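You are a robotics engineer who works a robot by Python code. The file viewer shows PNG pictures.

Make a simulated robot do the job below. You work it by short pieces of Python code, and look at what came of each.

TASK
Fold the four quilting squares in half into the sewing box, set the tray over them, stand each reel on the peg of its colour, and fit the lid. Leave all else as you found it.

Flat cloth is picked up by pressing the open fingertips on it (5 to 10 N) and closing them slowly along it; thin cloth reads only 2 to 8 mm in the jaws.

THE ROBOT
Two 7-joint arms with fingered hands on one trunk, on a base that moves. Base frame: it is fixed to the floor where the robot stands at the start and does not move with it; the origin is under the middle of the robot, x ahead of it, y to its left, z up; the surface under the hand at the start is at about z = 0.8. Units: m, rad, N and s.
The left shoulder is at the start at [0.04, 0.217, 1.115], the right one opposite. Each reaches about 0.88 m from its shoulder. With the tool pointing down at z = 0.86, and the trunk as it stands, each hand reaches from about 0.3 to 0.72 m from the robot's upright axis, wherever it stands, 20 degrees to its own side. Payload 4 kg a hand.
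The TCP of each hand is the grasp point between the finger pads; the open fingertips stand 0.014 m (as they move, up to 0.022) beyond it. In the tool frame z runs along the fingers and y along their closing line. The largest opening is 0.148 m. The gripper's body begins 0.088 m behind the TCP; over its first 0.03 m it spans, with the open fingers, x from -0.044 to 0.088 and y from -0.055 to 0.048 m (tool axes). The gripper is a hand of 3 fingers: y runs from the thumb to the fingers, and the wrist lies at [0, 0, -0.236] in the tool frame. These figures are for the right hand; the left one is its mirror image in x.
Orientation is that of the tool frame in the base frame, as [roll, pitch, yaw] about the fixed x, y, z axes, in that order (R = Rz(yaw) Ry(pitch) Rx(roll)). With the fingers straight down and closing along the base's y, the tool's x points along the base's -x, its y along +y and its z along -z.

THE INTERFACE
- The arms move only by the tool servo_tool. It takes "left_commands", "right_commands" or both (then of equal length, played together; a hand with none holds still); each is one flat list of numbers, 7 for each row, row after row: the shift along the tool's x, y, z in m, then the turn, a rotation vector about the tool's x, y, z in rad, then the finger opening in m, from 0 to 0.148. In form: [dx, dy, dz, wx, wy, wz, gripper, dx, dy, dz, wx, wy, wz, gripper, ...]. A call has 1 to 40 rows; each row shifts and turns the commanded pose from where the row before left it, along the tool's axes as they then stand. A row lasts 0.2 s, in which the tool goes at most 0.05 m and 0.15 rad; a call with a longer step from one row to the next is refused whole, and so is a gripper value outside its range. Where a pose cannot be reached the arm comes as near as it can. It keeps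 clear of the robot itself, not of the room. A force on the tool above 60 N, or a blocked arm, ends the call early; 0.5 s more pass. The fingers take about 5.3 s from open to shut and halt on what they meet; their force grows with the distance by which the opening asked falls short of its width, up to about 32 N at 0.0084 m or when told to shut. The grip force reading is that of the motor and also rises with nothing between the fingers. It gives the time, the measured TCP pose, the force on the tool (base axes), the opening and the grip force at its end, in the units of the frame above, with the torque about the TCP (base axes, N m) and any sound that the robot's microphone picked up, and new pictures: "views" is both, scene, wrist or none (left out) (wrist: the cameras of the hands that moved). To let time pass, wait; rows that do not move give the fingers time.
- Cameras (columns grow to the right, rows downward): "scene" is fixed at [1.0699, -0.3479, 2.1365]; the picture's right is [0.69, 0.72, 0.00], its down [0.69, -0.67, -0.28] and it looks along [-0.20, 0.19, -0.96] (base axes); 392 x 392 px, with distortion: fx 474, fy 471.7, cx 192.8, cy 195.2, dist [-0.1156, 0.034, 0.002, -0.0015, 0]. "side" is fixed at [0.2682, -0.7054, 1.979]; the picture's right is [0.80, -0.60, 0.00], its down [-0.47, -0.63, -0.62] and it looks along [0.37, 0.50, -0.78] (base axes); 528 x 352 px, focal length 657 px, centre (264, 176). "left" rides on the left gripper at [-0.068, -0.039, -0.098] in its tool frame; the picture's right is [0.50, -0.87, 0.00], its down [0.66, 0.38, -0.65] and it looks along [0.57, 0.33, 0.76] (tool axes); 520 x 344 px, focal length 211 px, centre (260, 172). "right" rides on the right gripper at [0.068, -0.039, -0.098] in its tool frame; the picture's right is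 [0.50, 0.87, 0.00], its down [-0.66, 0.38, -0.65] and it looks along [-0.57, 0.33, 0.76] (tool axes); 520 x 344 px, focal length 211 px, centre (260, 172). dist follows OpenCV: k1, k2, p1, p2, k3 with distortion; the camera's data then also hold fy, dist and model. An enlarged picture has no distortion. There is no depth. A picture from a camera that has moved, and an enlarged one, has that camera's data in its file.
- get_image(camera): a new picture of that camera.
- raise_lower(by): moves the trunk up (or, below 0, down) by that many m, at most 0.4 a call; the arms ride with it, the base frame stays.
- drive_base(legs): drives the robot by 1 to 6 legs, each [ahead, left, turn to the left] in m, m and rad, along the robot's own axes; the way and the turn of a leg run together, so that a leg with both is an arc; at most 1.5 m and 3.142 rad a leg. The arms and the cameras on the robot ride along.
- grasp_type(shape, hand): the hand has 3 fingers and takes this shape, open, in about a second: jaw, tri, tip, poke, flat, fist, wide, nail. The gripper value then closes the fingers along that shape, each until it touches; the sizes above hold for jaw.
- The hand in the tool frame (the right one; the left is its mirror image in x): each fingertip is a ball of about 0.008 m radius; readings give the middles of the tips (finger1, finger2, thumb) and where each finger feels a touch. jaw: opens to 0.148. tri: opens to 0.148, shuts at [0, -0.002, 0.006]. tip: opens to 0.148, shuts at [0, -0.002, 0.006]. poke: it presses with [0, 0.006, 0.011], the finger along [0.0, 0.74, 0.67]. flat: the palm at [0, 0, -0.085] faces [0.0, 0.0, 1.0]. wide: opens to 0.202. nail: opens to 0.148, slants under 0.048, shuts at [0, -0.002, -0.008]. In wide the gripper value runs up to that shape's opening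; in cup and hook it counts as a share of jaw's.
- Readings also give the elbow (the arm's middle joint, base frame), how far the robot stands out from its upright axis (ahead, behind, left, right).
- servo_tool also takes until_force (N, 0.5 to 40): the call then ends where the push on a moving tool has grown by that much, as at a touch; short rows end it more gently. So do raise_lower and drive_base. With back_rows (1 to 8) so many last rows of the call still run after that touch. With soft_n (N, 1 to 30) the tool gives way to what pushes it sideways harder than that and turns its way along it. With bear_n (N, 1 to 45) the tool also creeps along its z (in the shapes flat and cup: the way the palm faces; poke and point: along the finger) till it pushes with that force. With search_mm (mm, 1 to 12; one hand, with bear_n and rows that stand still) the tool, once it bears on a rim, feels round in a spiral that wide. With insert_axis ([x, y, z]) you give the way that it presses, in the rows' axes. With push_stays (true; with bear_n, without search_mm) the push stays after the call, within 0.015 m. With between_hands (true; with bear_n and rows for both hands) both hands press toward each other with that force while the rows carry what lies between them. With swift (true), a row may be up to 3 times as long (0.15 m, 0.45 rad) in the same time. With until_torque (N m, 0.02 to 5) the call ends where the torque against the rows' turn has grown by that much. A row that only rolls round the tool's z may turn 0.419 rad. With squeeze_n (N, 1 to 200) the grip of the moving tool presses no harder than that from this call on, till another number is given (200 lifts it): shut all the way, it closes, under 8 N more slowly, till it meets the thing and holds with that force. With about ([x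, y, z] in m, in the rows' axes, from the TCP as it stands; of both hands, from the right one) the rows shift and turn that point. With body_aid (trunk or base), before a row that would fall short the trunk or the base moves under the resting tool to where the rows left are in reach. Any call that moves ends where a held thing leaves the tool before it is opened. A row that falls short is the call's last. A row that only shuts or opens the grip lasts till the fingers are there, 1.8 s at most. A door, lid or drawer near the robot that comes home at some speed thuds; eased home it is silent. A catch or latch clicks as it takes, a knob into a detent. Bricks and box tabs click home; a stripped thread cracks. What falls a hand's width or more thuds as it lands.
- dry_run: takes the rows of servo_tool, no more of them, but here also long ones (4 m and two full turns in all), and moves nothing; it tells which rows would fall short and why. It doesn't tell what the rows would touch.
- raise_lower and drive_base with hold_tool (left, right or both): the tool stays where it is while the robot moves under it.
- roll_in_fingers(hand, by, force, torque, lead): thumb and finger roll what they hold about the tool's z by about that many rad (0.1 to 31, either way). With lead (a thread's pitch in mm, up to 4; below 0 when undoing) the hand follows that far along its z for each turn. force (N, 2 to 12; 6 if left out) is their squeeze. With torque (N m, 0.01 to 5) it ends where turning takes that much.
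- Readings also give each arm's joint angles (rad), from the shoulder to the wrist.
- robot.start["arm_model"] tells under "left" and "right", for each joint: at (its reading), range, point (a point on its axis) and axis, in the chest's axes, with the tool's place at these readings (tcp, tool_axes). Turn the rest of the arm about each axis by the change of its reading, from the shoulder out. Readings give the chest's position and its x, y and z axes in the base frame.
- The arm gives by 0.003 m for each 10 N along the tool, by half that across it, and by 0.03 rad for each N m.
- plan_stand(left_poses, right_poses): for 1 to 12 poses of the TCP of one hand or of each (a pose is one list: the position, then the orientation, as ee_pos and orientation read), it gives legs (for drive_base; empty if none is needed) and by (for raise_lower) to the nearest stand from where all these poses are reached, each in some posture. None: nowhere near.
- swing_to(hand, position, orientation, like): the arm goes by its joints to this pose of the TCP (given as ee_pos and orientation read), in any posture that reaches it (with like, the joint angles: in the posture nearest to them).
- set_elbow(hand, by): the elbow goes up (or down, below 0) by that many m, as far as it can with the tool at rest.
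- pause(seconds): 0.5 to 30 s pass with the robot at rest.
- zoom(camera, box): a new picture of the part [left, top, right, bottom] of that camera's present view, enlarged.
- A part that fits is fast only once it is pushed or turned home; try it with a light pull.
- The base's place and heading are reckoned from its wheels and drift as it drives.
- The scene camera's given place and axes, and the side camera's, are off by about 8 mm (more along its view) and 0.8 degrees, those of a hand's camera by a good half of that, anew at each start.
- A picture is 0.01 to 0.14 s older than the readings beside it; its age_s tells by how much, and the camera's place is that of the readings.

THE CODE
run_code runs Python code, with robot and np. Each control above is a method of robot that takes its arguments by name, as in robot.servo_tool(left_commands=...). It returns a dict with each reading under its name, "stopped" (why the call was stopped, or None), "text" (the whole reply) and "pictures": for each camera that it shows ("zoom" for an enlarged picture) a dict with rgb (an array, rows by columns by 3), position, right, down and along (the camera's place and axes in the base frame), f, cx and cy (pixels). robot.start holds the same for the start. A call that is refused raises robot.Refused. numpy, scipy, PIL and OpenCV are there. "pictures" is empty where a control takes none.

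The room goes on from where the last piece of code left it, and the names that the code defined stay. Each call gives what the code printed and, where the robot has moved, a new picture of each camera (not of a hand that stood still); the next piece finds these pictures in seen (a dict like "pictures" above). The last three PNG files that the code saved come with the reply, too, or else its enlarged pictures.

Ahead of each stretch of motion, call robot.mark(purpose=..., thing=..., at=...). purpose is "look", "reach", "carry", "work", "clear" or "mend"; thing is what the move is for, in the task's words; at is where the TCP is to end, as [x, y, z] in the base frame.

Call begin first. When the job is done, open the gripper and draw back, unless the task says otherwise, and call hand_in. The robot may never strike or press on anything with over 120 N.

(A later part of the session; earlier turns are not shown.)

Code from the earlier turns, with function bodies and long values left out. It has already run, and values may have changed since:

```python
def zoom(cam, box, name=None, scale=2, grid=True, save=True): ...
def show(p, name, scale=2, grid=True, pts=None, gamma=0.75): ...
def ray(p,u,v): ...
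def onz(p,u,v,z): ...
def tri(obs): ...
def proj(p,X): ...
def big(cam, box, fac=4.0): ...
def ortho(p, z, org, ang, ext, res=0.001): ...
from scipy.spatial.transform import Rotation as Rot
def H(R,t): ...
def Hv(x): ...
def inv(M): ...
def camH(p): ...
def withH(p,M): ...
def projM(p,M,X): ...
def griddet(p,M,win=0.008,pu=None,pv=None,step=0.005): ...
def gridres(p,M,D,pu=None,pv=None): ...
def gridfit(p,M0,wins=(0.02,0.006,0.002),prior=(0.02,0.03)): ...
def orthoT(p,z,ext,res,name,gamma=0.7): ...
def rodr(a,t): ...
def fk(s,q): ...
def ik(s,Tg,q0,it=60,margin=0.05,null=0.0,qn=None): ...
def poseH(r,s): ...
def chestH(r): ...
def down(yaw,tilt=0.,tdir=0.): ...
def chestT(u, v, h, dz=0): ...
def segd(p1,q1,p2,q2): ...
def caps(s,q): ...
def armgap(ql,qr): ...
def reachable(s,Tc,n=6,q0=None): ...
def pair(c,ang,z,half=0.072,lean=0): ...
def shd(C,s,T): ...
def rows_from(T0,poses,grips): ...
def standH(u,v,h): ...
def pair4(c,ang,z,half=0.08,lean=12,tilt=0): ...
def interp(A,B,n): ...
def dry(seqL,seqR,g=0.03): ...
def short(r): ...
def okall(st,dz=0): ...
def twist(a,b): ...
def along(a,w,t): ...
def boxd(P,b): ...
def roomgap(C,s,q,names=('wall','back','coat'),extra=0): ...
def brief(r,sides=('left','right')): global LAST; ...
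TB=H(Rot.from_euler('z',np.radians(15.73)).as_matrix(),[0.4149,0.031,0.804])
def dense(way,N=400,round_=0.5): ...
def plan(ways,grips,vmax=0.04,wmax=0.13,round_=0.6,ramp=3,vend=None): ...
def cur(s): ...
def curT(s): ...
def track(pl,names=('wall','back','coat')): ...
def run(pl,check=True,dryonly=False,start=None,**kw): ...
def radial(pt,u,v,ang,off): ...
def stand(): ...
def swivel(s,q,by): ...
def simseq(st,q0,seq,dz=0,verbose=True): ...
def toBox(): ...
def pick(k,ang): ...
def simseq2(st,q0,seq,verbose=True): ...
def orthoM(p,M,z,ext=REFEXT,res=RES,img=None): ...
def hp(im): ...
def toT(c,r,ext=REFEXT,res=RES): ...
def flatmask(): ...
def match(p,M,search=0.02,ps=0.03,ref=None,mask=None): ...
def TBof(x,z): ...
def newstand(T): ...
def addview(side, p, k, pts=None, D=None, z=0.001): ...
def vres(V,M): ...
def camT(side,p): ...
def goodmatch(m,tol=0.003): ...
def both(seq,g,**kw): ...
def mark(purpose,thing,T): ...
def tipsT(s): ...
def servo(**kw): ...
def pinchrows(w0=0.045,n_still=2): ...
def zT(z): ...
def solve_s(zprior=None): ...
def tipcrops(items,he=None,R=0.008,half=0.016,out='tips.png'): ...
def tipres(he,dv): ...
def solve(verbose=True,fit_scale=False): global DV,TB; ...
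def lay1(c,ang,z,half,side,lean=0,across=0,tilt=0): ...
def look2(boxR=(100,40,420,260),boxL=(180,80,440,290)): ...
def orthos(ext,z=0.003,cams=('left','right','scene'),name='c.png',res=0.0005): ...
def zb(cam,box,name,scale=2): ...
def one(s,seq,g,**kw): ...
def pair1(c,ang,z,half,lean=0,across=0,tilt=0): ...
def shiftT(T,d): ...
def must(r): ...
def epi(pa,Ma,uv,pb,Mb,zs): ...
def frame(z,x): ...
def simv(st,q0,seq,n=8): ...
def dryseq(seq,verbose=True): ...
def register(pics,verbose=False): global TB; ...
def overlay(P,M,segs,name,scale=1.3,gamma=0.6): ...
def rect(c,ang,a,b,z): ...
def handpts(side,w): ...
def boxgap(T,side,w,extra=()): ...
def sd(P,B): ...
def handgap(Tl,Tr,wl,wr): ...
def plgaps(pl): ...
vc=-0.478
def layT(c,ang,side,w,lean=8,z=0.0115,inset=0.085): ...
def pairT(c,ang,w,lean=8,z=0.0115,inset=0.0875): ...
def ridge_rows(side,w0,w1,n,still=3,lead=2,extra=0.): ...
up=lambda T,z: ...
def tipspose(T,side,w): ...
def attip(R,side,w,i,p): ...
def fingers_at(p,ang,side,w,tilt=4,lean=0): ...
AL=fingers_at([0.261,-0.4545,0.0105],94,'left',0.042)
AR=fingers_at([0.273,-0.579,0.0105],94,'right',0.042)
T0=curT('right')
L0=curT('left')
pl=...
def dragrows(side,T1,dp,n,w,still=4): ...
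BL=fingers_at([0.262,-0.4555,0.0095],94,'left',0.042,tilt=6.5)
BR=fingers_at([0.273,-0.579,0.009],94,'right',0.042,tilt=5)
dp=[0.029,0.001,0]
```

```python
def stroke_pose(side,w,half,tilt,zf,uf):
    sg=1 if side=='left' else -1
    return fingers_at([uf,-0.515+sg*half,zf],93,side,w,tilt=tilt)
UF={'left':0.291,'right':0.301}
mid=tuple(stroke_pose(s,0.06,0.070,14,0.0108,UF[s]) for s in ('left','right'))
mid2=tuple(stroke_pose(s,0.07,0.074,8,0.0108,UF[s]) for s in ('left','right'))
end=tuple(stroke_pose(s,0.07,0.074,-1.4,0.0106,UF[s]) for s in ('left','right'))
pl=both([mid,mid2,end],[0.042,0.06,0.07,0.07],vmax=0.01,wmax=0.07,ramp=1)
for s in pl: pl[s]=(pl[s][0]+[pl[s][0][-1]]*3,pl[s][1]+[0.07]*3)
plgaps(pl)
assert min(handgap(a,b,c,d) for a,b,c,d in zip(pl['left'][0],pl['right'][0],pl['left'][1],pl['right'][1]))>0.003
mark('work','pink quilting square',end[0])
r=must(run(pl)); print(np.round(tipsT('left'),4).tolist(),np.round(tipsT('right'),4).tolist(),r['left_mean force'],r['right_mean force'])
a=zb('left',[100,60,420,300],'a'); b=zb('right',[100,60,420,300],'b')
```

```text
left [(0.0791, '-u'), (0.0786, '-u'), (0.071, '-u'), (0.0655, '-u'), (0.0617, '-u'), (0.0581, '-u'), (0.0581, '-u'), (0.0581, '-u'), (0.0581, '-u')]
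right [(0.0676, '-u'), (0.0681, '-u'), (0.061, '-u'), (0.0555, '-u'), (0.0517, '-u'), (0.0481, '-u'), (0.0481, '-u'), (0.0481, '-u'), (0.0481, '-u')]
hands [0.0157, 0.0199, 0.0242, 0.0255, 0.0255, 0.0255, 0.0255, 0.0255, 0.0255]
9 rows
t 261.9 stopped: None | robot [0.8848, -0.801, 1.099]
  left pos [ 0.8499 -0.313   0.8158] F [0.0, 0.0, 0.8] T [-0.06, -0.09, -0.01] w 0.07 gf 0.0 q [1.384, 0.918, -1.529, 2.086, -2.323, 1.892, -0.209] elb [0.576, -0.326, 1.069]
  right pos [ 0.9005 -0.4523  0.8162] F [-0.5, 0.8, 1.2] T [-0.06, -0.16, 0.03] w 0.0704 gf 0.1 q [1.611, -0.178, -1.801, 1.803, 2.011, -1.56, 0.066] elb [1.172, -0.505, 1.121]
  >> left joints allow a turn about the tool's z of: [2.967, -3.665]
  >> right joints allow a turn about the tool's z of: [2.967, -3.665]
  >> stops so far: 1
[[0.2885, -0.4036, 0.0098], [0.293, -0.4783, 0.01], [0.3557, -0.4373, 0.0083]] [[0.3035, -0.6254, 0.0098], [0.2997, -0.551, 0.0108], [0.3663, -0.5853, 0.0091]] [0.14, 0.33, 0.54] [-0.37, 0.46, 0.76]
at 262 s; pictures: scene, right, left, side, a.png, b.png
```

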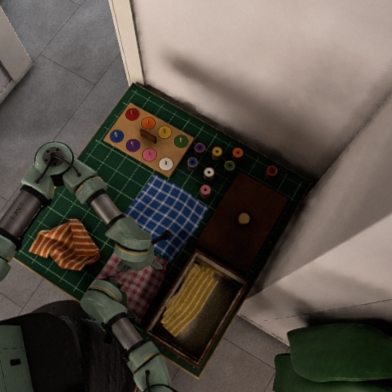

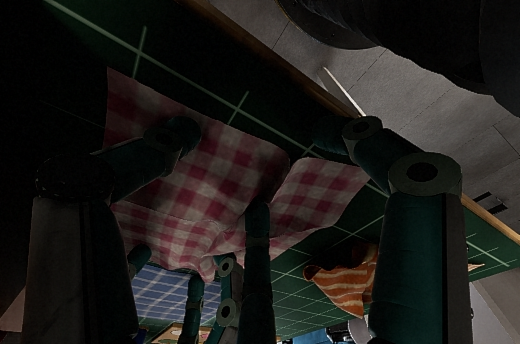

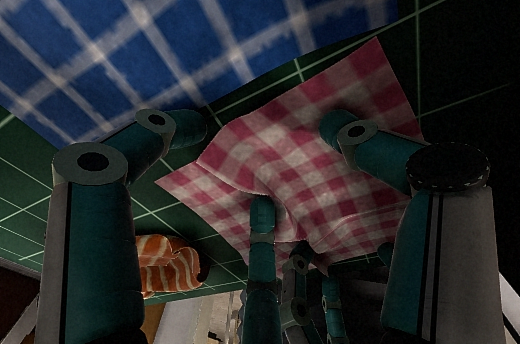

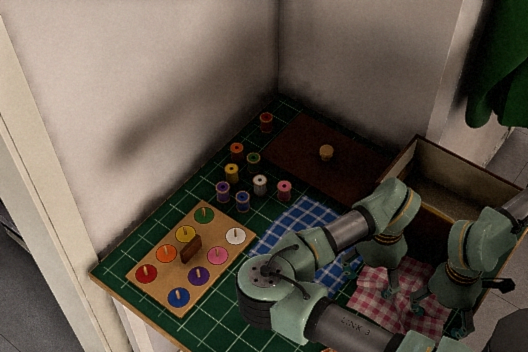

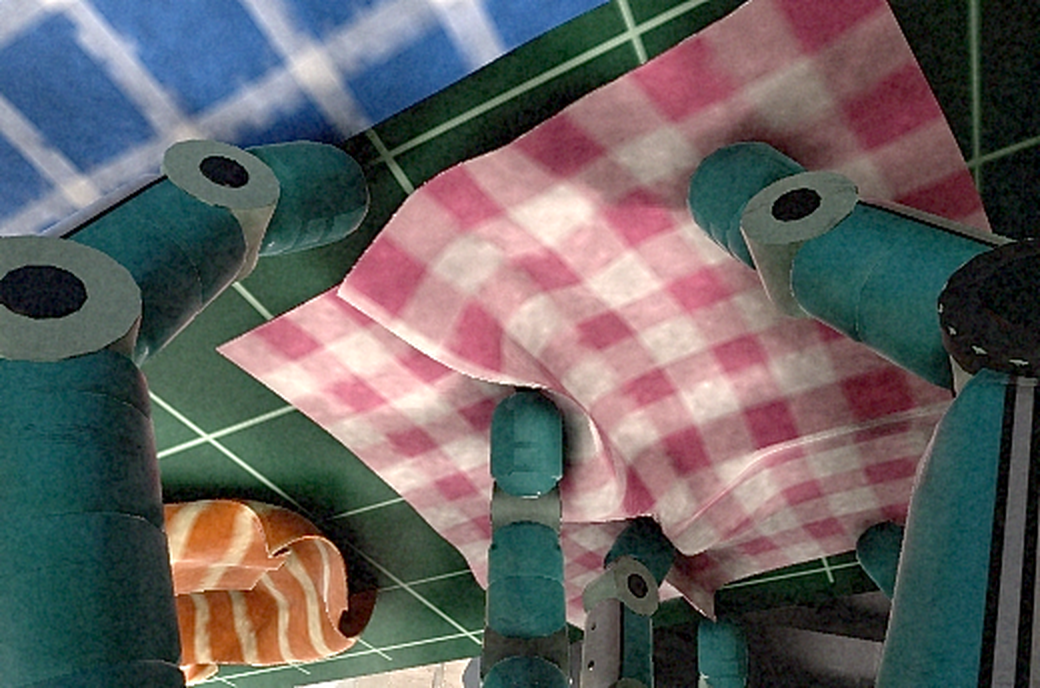

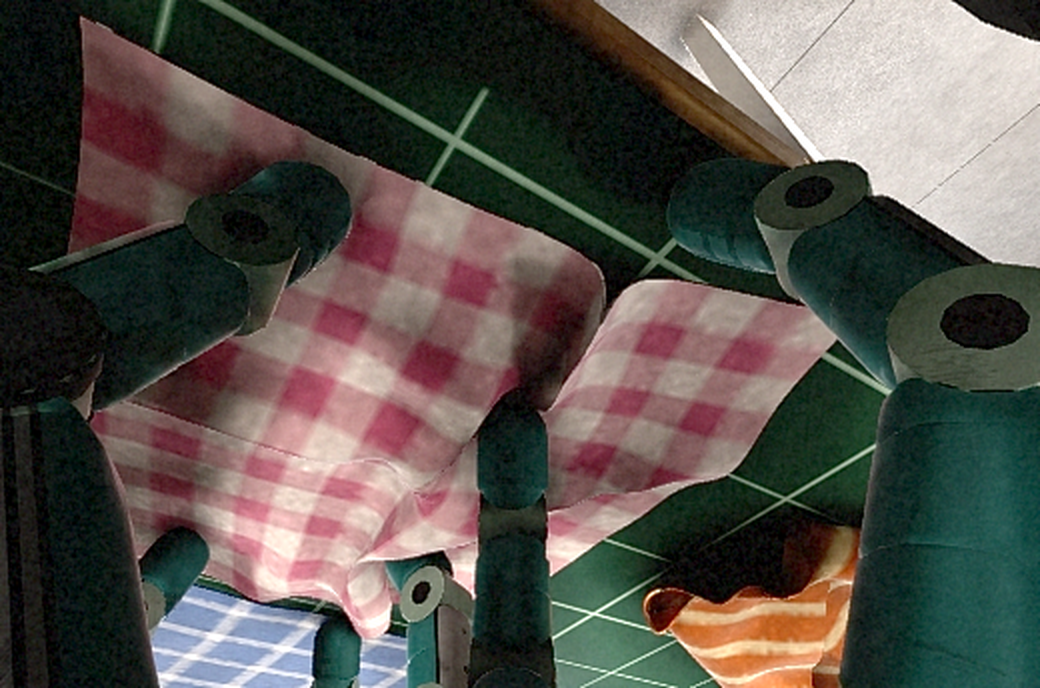

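```python
def sp(w,half,tilt,zf,ul,ur): return (stroke_pose('left',w,half,tilt,zf,ul),stroke_pose('right',w,half,tilt,zf,ur))
seq=[sp(0.062,0.071,14,0.018,0.270,0.290),sp(0.046,0.063,22,0.022,0.257,0.285),sp(0.046,0.063,22,0.0108,0.258,0.286),sp(0.046,0.063,18,0.0104,0.283,0.299),sp(0.046,0.063,2,0.0104,0.286,0.301)]
pl=both(seq,[0.07,0.06,0.046,0.046,0.046,0.046],vmax=0.006,wmax=0.07,ramp=1,round_=0.4)
hg=[handgap(a,b,c,d) for a,b,c,d in zip(pl['left'][0],pl['right'][0],pl['left'][1],pl['right'][1])]; print(hg); assert min(hg)>0.003
print(track(pl,('box','coat')))
mark('reach','pink quilting square',seq[-1][0])
r=must(run(pl)); print(np.round(tipsT('left'),4).tolist(),np.round(tipsT('right'),4).tolist())
a=zb('left',[100,60,420,300],'a'); b=zb('right',[100,60,420,300],'b')
```

```text
[0.0254, 0.0253, 0.0253, 0.0253, 0.0248, 0.0232, 0.0214, 0.02, 0.0194, 0.0192, 0.0178, 0.0165, 0.0153, 0.0144, 0.014, 0.014, 0.0139, 0.0138]
{'left': (array([ 1.34,  0.98, -1.49,  2.16, -2.34,  1.84, -0.17]), array([ 0.023, -0.381,  0.263]), {'box': 0.078, 'coat': 0.388}), 'right': (array([ 1.07, -0.25, -1.31,  1.72,  2.23, -2.7 ,  0.57]), array([ 0.521, -0.729,  0.153]), {'box': 0.047, 'coat': 0.148})}
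DRY 18 rows: right hand would fall short: row 8 (row 8: joint 2 at its end (1 is at the shoulder); short by 0.004 m and 0.035 rad; another posture of the arm reaches the last pose; with body_aid the robot looks for a place from which the rows are in reach)
Traceback (most recent call last):
  File "code121", line 8, in <module>
    r=must(run(pl)); print(np.round(tipsT('left'),4).tolist(),np.round(tipsT('right'),4).tolist())
           ~~~^^^^
  File "code20", line 56, in run
    if not t['text'].startswith('every') and not dryonly: raise RuntimeError('would fall short')
                                                          ^^^^^^^^^^^^^^^^^^^^^^^^^^^^^^^^^^^^^^
RuntimeError: would fall short
at 262 s; pictures: scene, side
```

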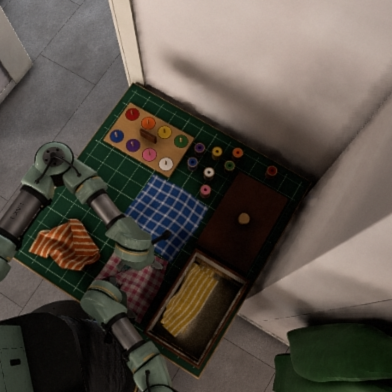

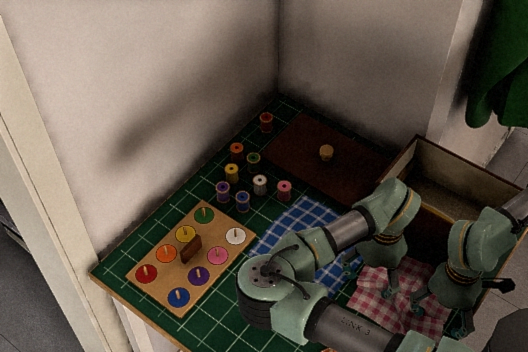

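```python
def sp(w,half,tl,tr,zf,ul,ur): return (stroke_pose('left',w,half,tl,zf,ul),stroke_pose('right',w,half,tr,zf,ur))
seq=[sp(0.062,0.071,14,5,0.018,0.270,0.292),sp(0.047,0.063,22,6,0.021,0.257,0.288),sp(0.047,0.063,22,6,0.0108,0.258,0.289),sp(0.047,0.063,18,5,0.0104,0.283,0.299),sp(0.047,0.063,2,1.5,0.0104,0.286,0.301)]
pl=both(seq,[0.07,0.06,0.047,0.047,0.047,0.047],vmax=0.006,wmax=0.07,ramp=1,round_=0.4)
hg=[handgap(a,b,c,d) for a,b,c,d in zip(pl['left'][0],pl['right'][0],pl['left'][1],pl['right'][1])]; print(hg); assert min(hg)>0.003
tk=track(pl,('box','coat')); print(tk); assert tk['right'][2]['box']>0.02
mark('reach','pink quilting square',seq[-1][0])
r=must(run(pl)); print(np.round(tipsT('left'),4).tolist(),np.round(tipsT('right'),4).tolist())
a=zb('left',[100,60,420,300],'a'); b=zb('right',[100,60,420,300],'b')
```

```text
[0.0257, 0.0262, 0.0269, 0.0279, 0.0287, 0.0287, 0.0288, 0.0296, 0.03, 0.0293, 0.0265, 0.0237, 0.0212, 0.0187, 0.0168, 0.0156, 0.0145, 0.0136]
{'left': (array([ 1.34,  0.98, -1.49,  2.16, -2.34,  1.84, -0.17]), array([ 0.023, -0.381,  0.263]), {'box': 0.078, 'coat': 0.388}), 'right': (array([ 1.62, -0.24, -1.82,  1.72,  2.04, -1.59,  0.06]), array([ 0.55 , -0.702,  0.324]), {'box': 0.068, 'coat': 0.142})}
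18 rows
t 263.0 stopped: stopped in row 3 (right hand): the held thing left the tool; the commanded pose is now the measured one | robot [0.8848, -0.801, 1.099]
  left pos [ 0.8367 -0.3186  0.8224] F [-0.2, 0.1, -0.2] T [-0.02, -0.01, 0.02] w 0.0631 gf 0.0 q [1.316, 1.056, -1.445, 2.211, -2.32, 1.747, -0.159] elb [0.53, -0.349, 1.065]
  right pos [ 0.8935 -0.453   0.8211] F [0.2, -0.3, -0.1] T [0.06, 0.01, 0.01] w 0.0637 gf 0.0 q [1.653, -0.237, -1.819, 1.784, 2.04, -1.585, 0.11] elb [1.151, -0.501, 1.134]
  >> left joints allow a turn about the tool's z of: [2.967, -3.665]
  >> right joints allow a turn about the tool's z of: [2.443, -3.665]
  >> stops so far: 1
  >> stopped in row 3 (right hand): the held thing left the tool; the commanded pose is now the measured one
Traceback (most recent call last):
  File "code122", line 8, in <module>
    r=must(run(pl)); print(np.round(tipsT('left'),4).tolist(),np.round(tipsT('right'),4).tolist())
  File "code67", line 3, in must
    if r['stopped']: raise RuntimeError(r['stopped'])
                     ^^^^^^^^^^^^^^^^^^^^^^^^^^^^^^^^
RuntimeError: stopped in row 3 (right hand): the held thing left the tool; the commanded pose is now the measured one
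at 263 s; pictures: scene, right, left, side
```

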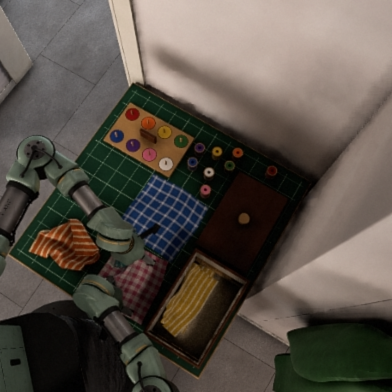

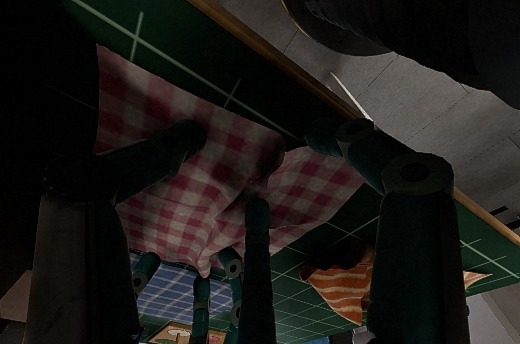

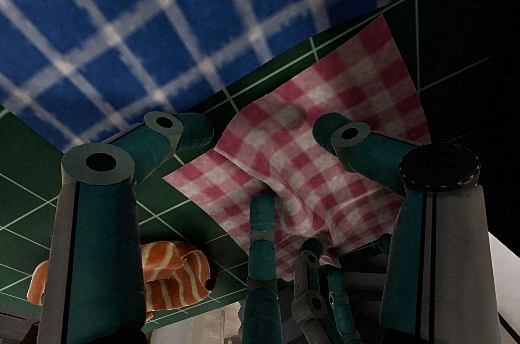

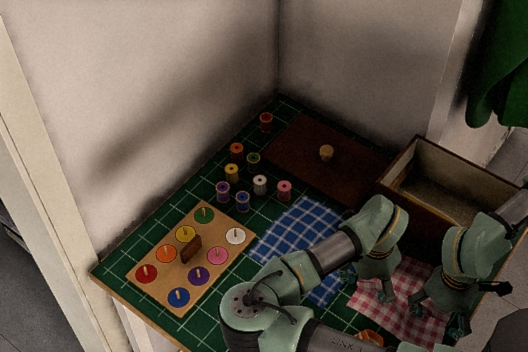

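```python
pl=both(seq[1:],[0.063,0.047,0.047,0.047,0.047],vmax=0.006,wmax=0.07,ramp=1,round_=0.4)
r=must(run(pl)); print(np.round(tipsT('left'),4).tolist(),np.round(tipsT('right'),4).tolist())
a=zb('left',[100,60,420,300],'a'); b=zb('right',[100,60,420,300],'b')
```

```text
15 rows
t 266.6 stopped: None | robot [0.8848, -0.801, 1.099]
  left pos [ 0.8416 -0.3272  0.8172] F [-0.2, 0.3, -0.1] T [-0.06, -0.01, 0.01] w 0.0458 gf 0.1 q [1.339, 0.984, -1.482, 2.187, -2.34, 1.843, -0.154] elb [0.553, -0.337, 1.064]
  right pos [ 0.8909 -0.4447  0.8168] F [-0.5, -0.5, -0.1] T [0.08, -0.11, 0.02] w 0.0466 gf 0.1 q [1.635, -0.241, -1.819, 1.74, 2.044, -1.581, 0.068] elb [1.15, -0.501, 1.128]
  >> left joints allow a turn about the tool's z of: [3.142, -3.665]
  >> right joints allow a turn about the tool's z of: [2.443, -3.665]
  >> stops so far: 1
[[0.284, -0.4249, 0.0106], [0.2881, -0.4787, 0.0111], [0.3322, -0.4495, 0.0123]] [[0.3013, -0.6049, 0.0106], [0.299, -0.5515, 0.0106], [0.3488, -0.5756, 0.0118]]
at 267 s; pictures: scene, right, left, side, a.png, b.png
```

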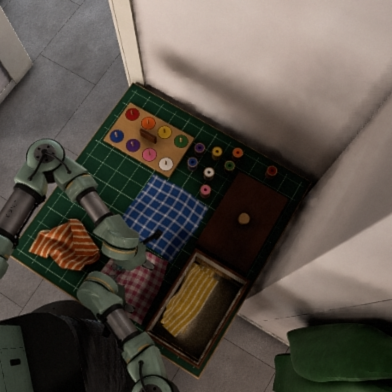

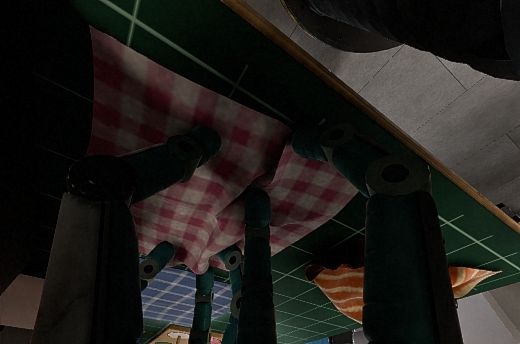

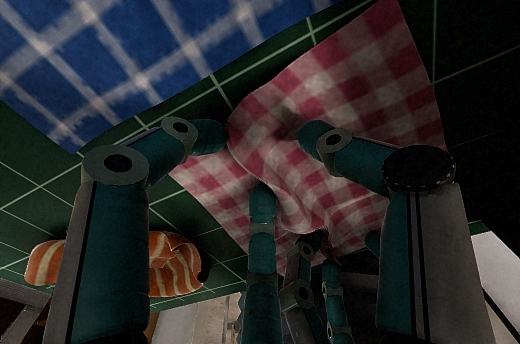

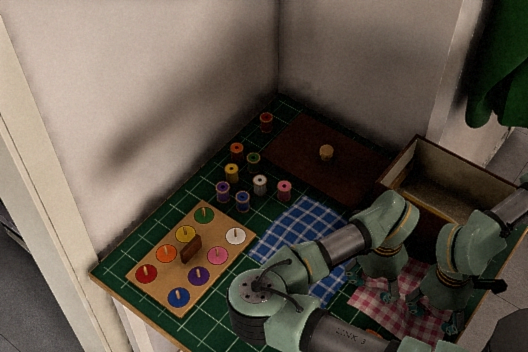

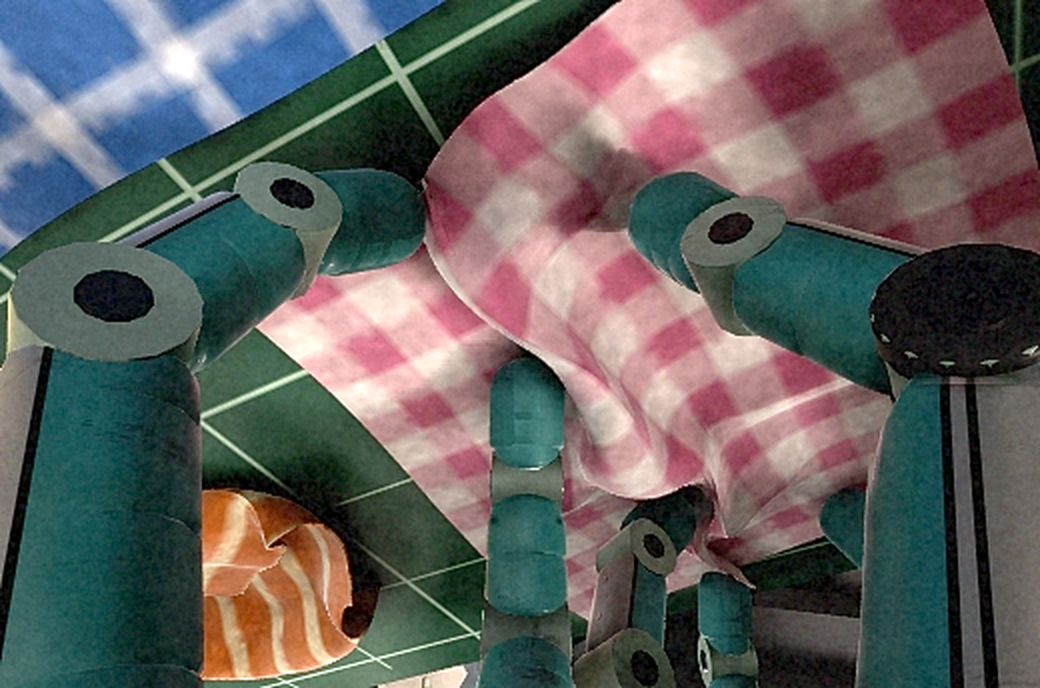

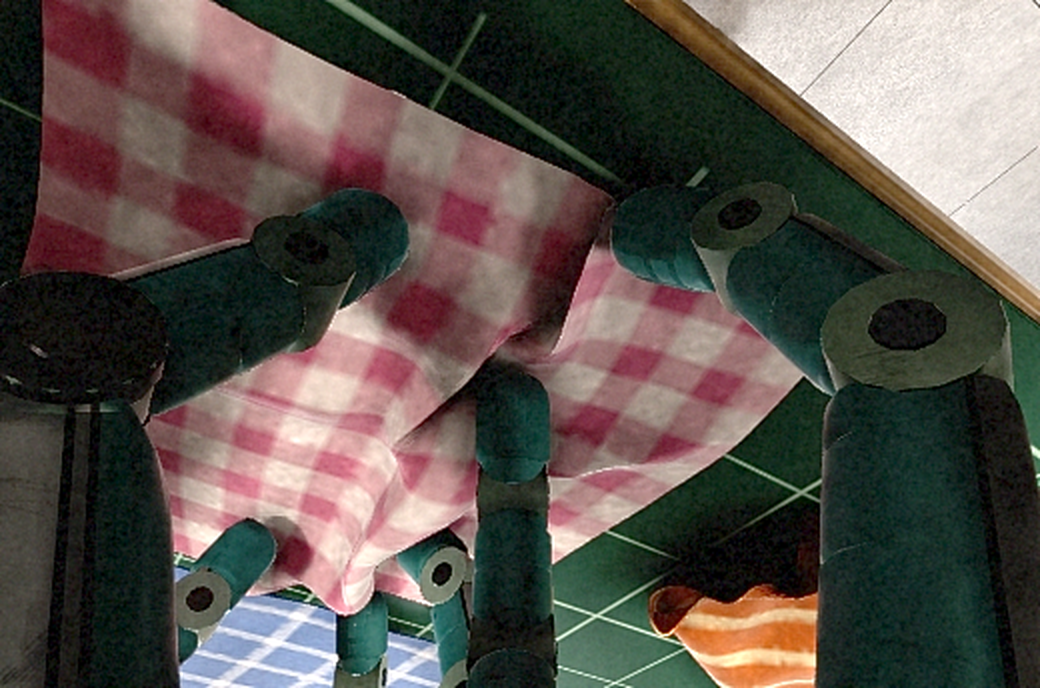

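```python
P=sp(0.047,0.063,-0.3,-0.3,0.0097,0.286,0.301)
rows={}
for s,T in zip(('left','right'),P):
    R_=rows_from(cur(s),[TB@T]*3,[0.047]*3)
    for w in np.linspace(0.047,0,10)[1:]: R_+=[0,0.0004,0,0,0,0,float(w)]
    rows[s+'_commands']=[float(x) for x in R_+[0,0,0,0,0,0,0]*3]
mark('work','pink quilting square',P[0])
r=servo(**rows); print(np.round(tipsT('left'),4).tolist(),np.round(tipsT('right'),4).tolist())
a=zb('left',[100,60,420,300],'a'); b=zb('right',[100,60,420,300],'b'); c=zb('side',[320,230,480,352],'c')
```

```text
t 271.4 stopped: None | robot [0.8848, -0.801, 1.099]
  left pos [ 0.8387 -0.3282  0.8161] F [1.2, 0.4, 0.4] T [-0.08, 0.11, 0.01] w 0.0136 gf 32.2 q [1.358, 0.965, -1.506, 2.166, -2.337, 1.885, -0.171] elb [0.561, -0.334, 1.066]
  right pos [ 0.888  -0.4446  0.8156] F [0.2, 0.1, 0.2] T [-0.01, 0.02, 0.02] w 0.0142 gf 31.4 q [1.616, -0.225, -1.806, 1.744, 2.03, -1.564, 0.051] elb [1.155, -0.501, 1.122]
  >> left joints allow a turn about the tool's z of: [3.142, -3.665]
  >> right joints allow a turn about the tool's z of: [2.618, -3.665]
  >> stops so far: 1
[[0.294, -0.4463, 0.0138], [0.2952, -0.4576, 0.0134], [0.3071, -0.4506, 0.0125]] [[0.3108, -0.583, 0.0135], [0.31, -0.5691, 0.0133], [0.3213, -0.5768, 0.0129]]
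at 271 s; pictures: scene, right, left, side, a.png, b.png, c.png
```

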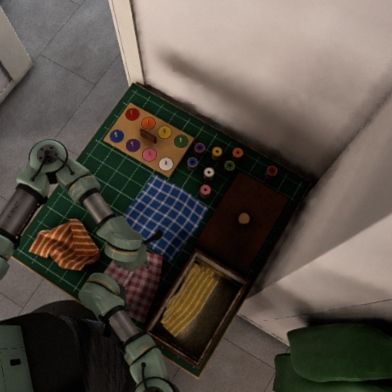

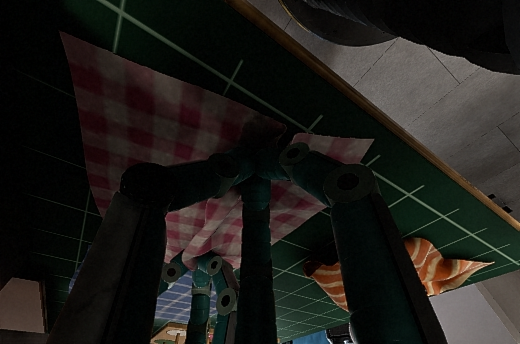

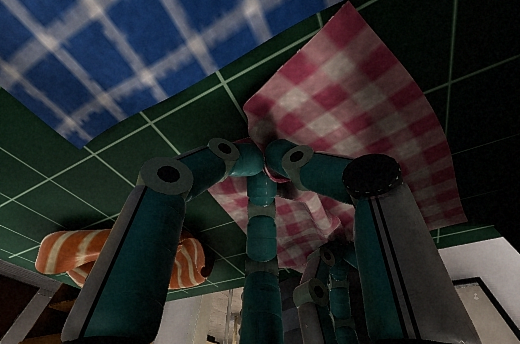

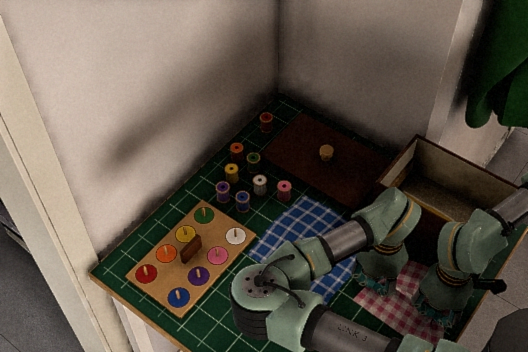

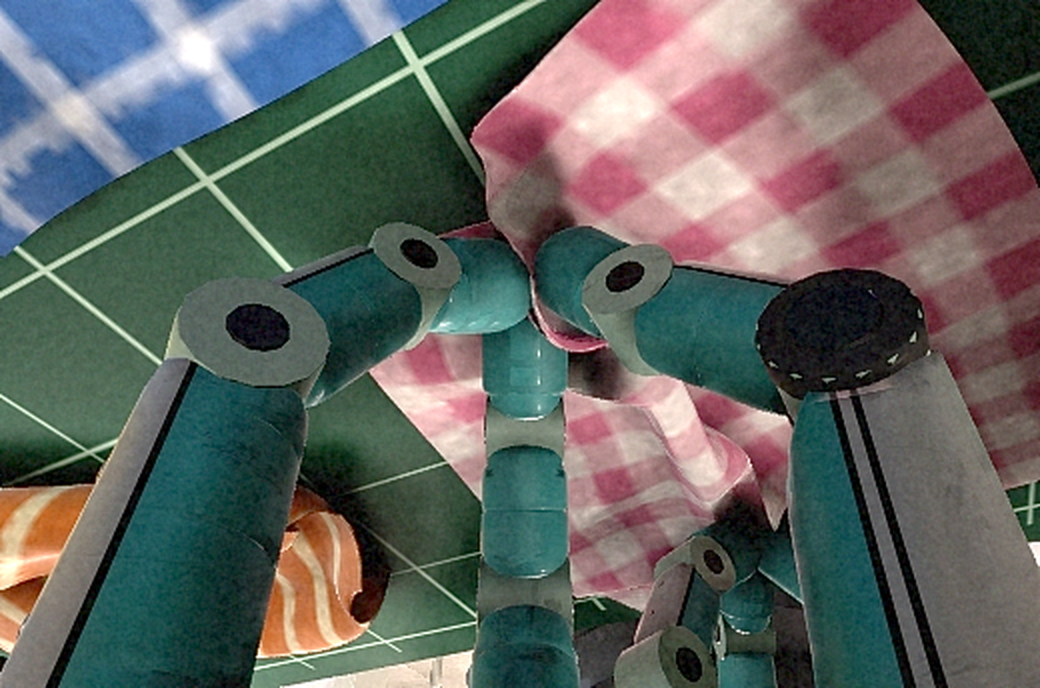

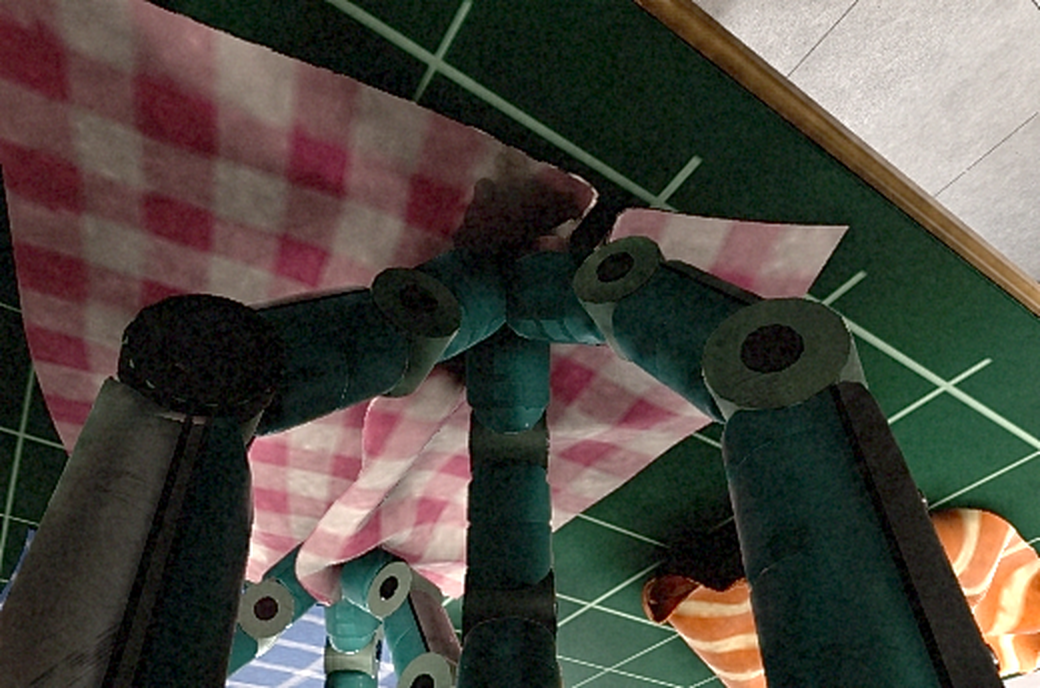

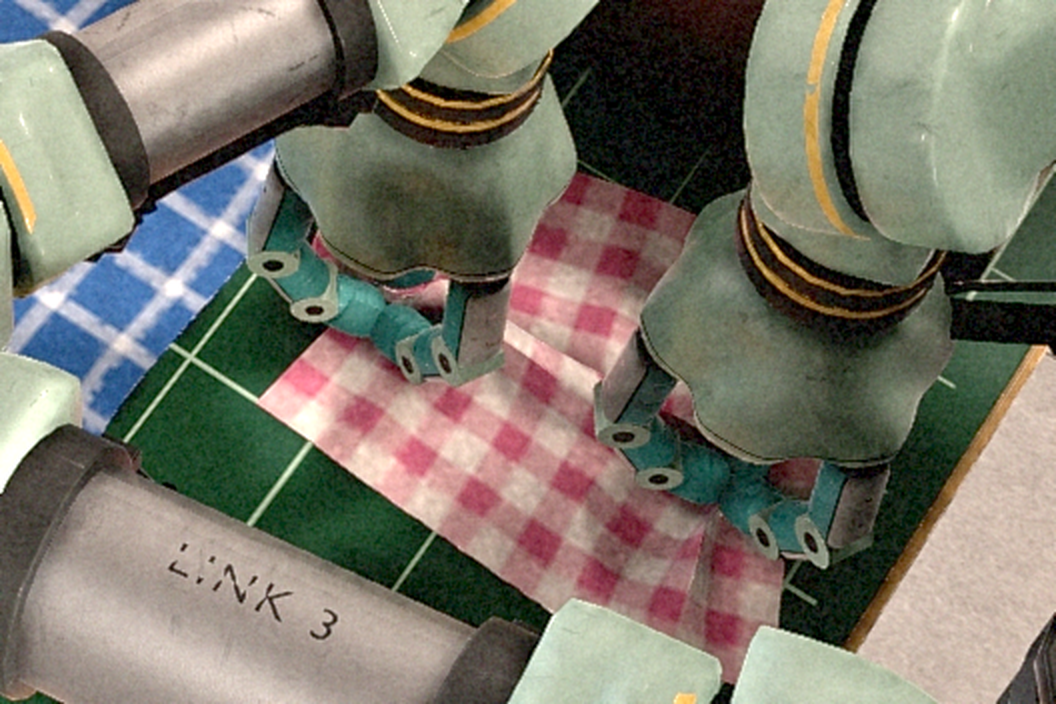

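```python
L0,R0=curT('left'),curT('right')
pl=both([(up(L0,0.04),up(R0,0.04))],0.0,vmax=0.008,ramp=2)
mark('carry','pink quilting square',up(L0,0.04))
r=run(pl)
a=zb('left',[100,60,420,300],'a'); b=zb('right',[100,60,420,300],'b'); c=zb('side',[320,230,480,352],'c')
```

```text
7 rows
t 273.3 stopped: None | robot [0.8848, -0.801, 1.099]
  left pos [ 0.8389 -0.3281  0.8561] F [0.1, 0.5, -0.9] T [-0.09, 0.03, -0.01] w 0.0136 gf 32.3 q [1.447, 0.969, -1.478, 2.183, -2.278, 1.963, -0.201] elb [0.561, -0.331, 1.088]
  right pos [ 0.8877 -0.4448  0.8557] F [-0.2, -0.1, -0.5] T [0.01, -0.03, 0.01] w 0.0142 gf 32.0 q [1.707, -0.218, -1.754, 1.761, 2.128, -1.587, 0.052] elb [1.157, -0.504, 1.155]
  >> left joints allow a turn about the tool's z of: [2.967, -3.665]
  >> right joints allow a turn about the tool's z of: [2.443, -3.665]
  >> stops so far: 1
at 273 s; pictures: scene, right, left, side, a.png, b.png, c.png
```

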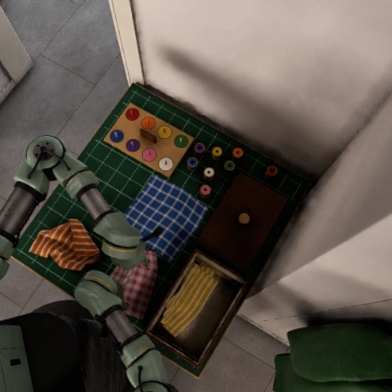

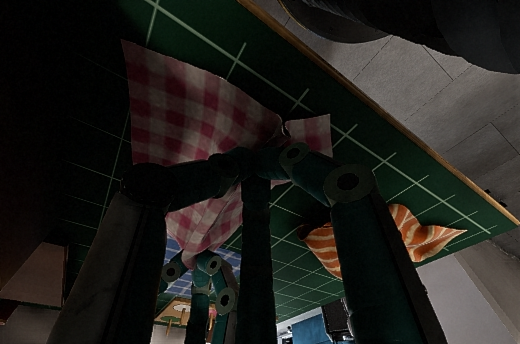

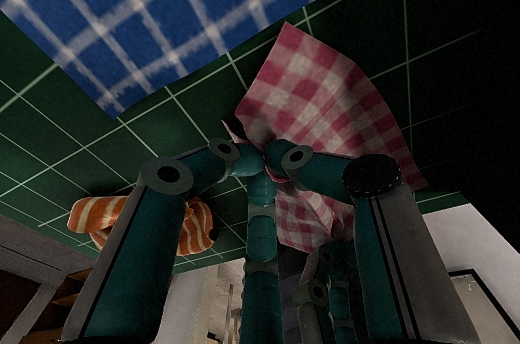

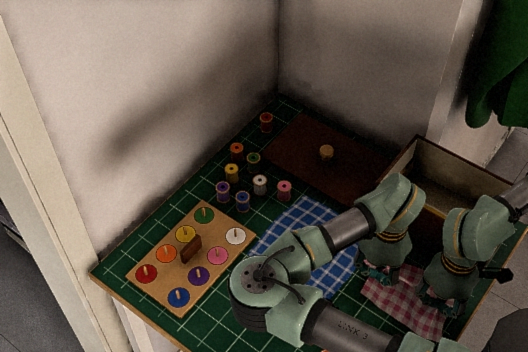

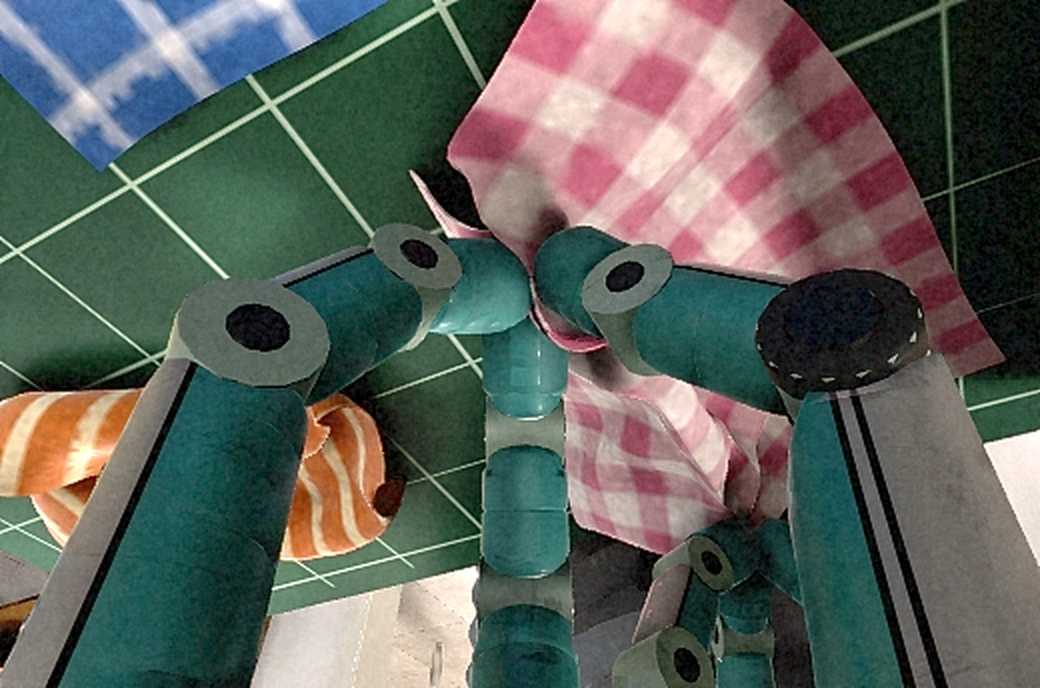

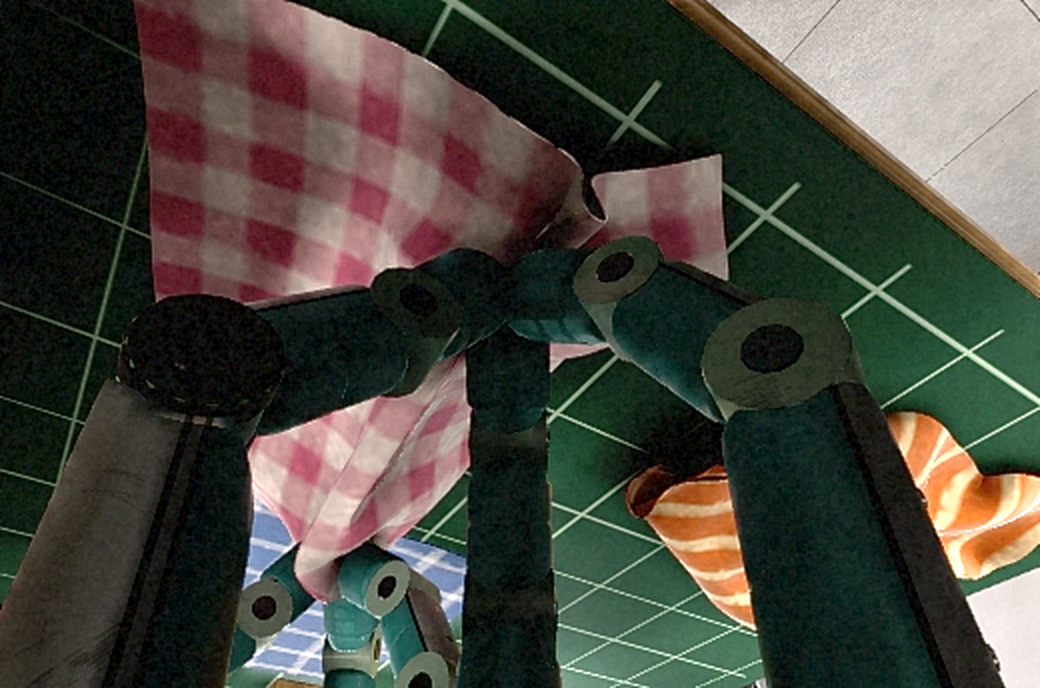

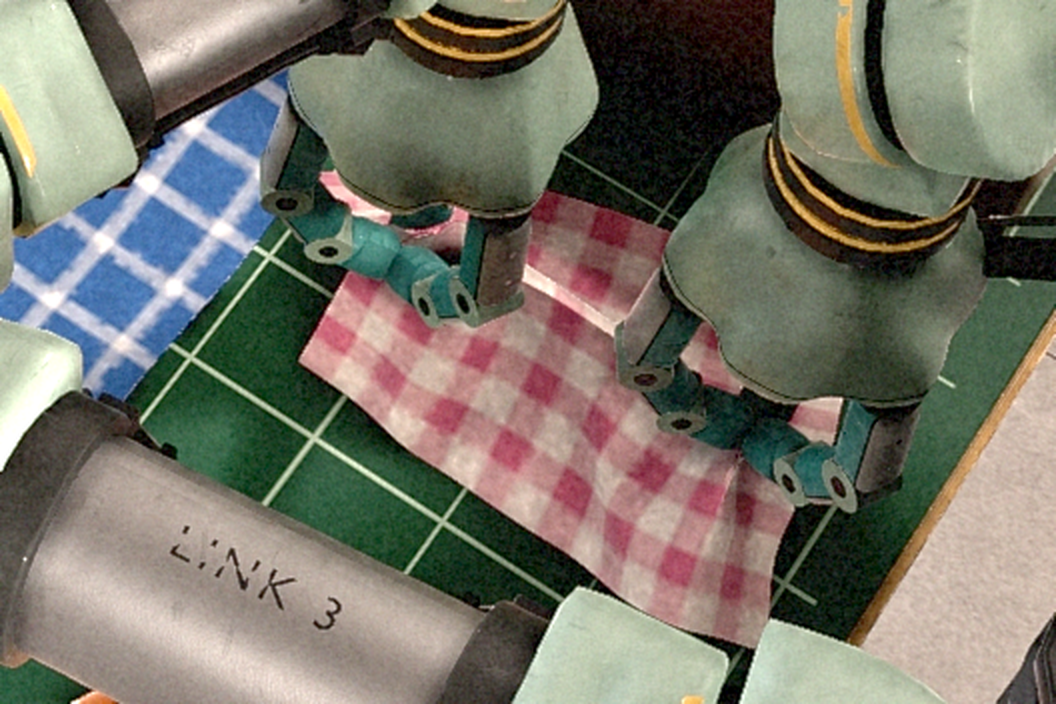

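```python
seq=[pair1((0.315,-0.512),93,0.17,0.063,2),pair1((0.37,-0.497),92,0.26,0.063,3),pair1((0.495,vc),90,0.262,0.063,3)]
pl=both(seq,0.0,vmax=0.022,wmax=0.06,ramp=4)
print(track(pl,('box','coat','back')))
mark('carry','pink quilting square',seq[-1][0])
r=must(run(pl))
a=zb('left',[100,0,420,260],'a'); b=zb('right',[100,0,420,260],'b'); c=zb('side',[370,90,528,230],'c')
```

```text
{'left': (array([ 1.9 ,  0.38, -1.56,  1.21, -2.09,  2.26, -0.77]), array([ 0.225, -0.422,  0.427]), {'box': 0.092, 'coat': 0.183, 'back': 0.084}), 'right': (array([ 1.99,  0.11, -1.57,  1.45,  2.59, -1.98, -0.31]), array([ 0.632, -0.794,  0.461]), {'box': 0.078, 'coat': 0.134, 'back': 0.152})}
19 rows
t 277.5 stopped: None | robot [0.8848, -0.801, 1.099]
  left pos [ 1.0202 -0.2398  1.0619] F [-0.1, 0.4, -0.1] T [-0.08, -0.01, 0.02] w 0.0136 gf 31.7 q [1.916, 0.393, -1.573, 1.241, -2.065, 2.243, -0.733] elb [0.758, -0.322, 1.232]
  right pos [ 1.0529 -0.3615  1.0631] F [-0.5, -0.2, 0.5] T [0.02, -0.1, 0.03] w 0.0142 gf 32.2 q [2.0, 0.106, -1.573, 1.471, 2.604, -1.974, -0.297] elb [1.2539, -0.57, 1.266]
  >> left joints allow a turn about the tool's z of: [2.269, -4.189]
  >> right joints allow a turn about the tool's z of: [3.84, -3.316]
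  >> stops so far: 1
at 278 s; pictures: scene, right, left, side, a.png, b.png, c.png
```

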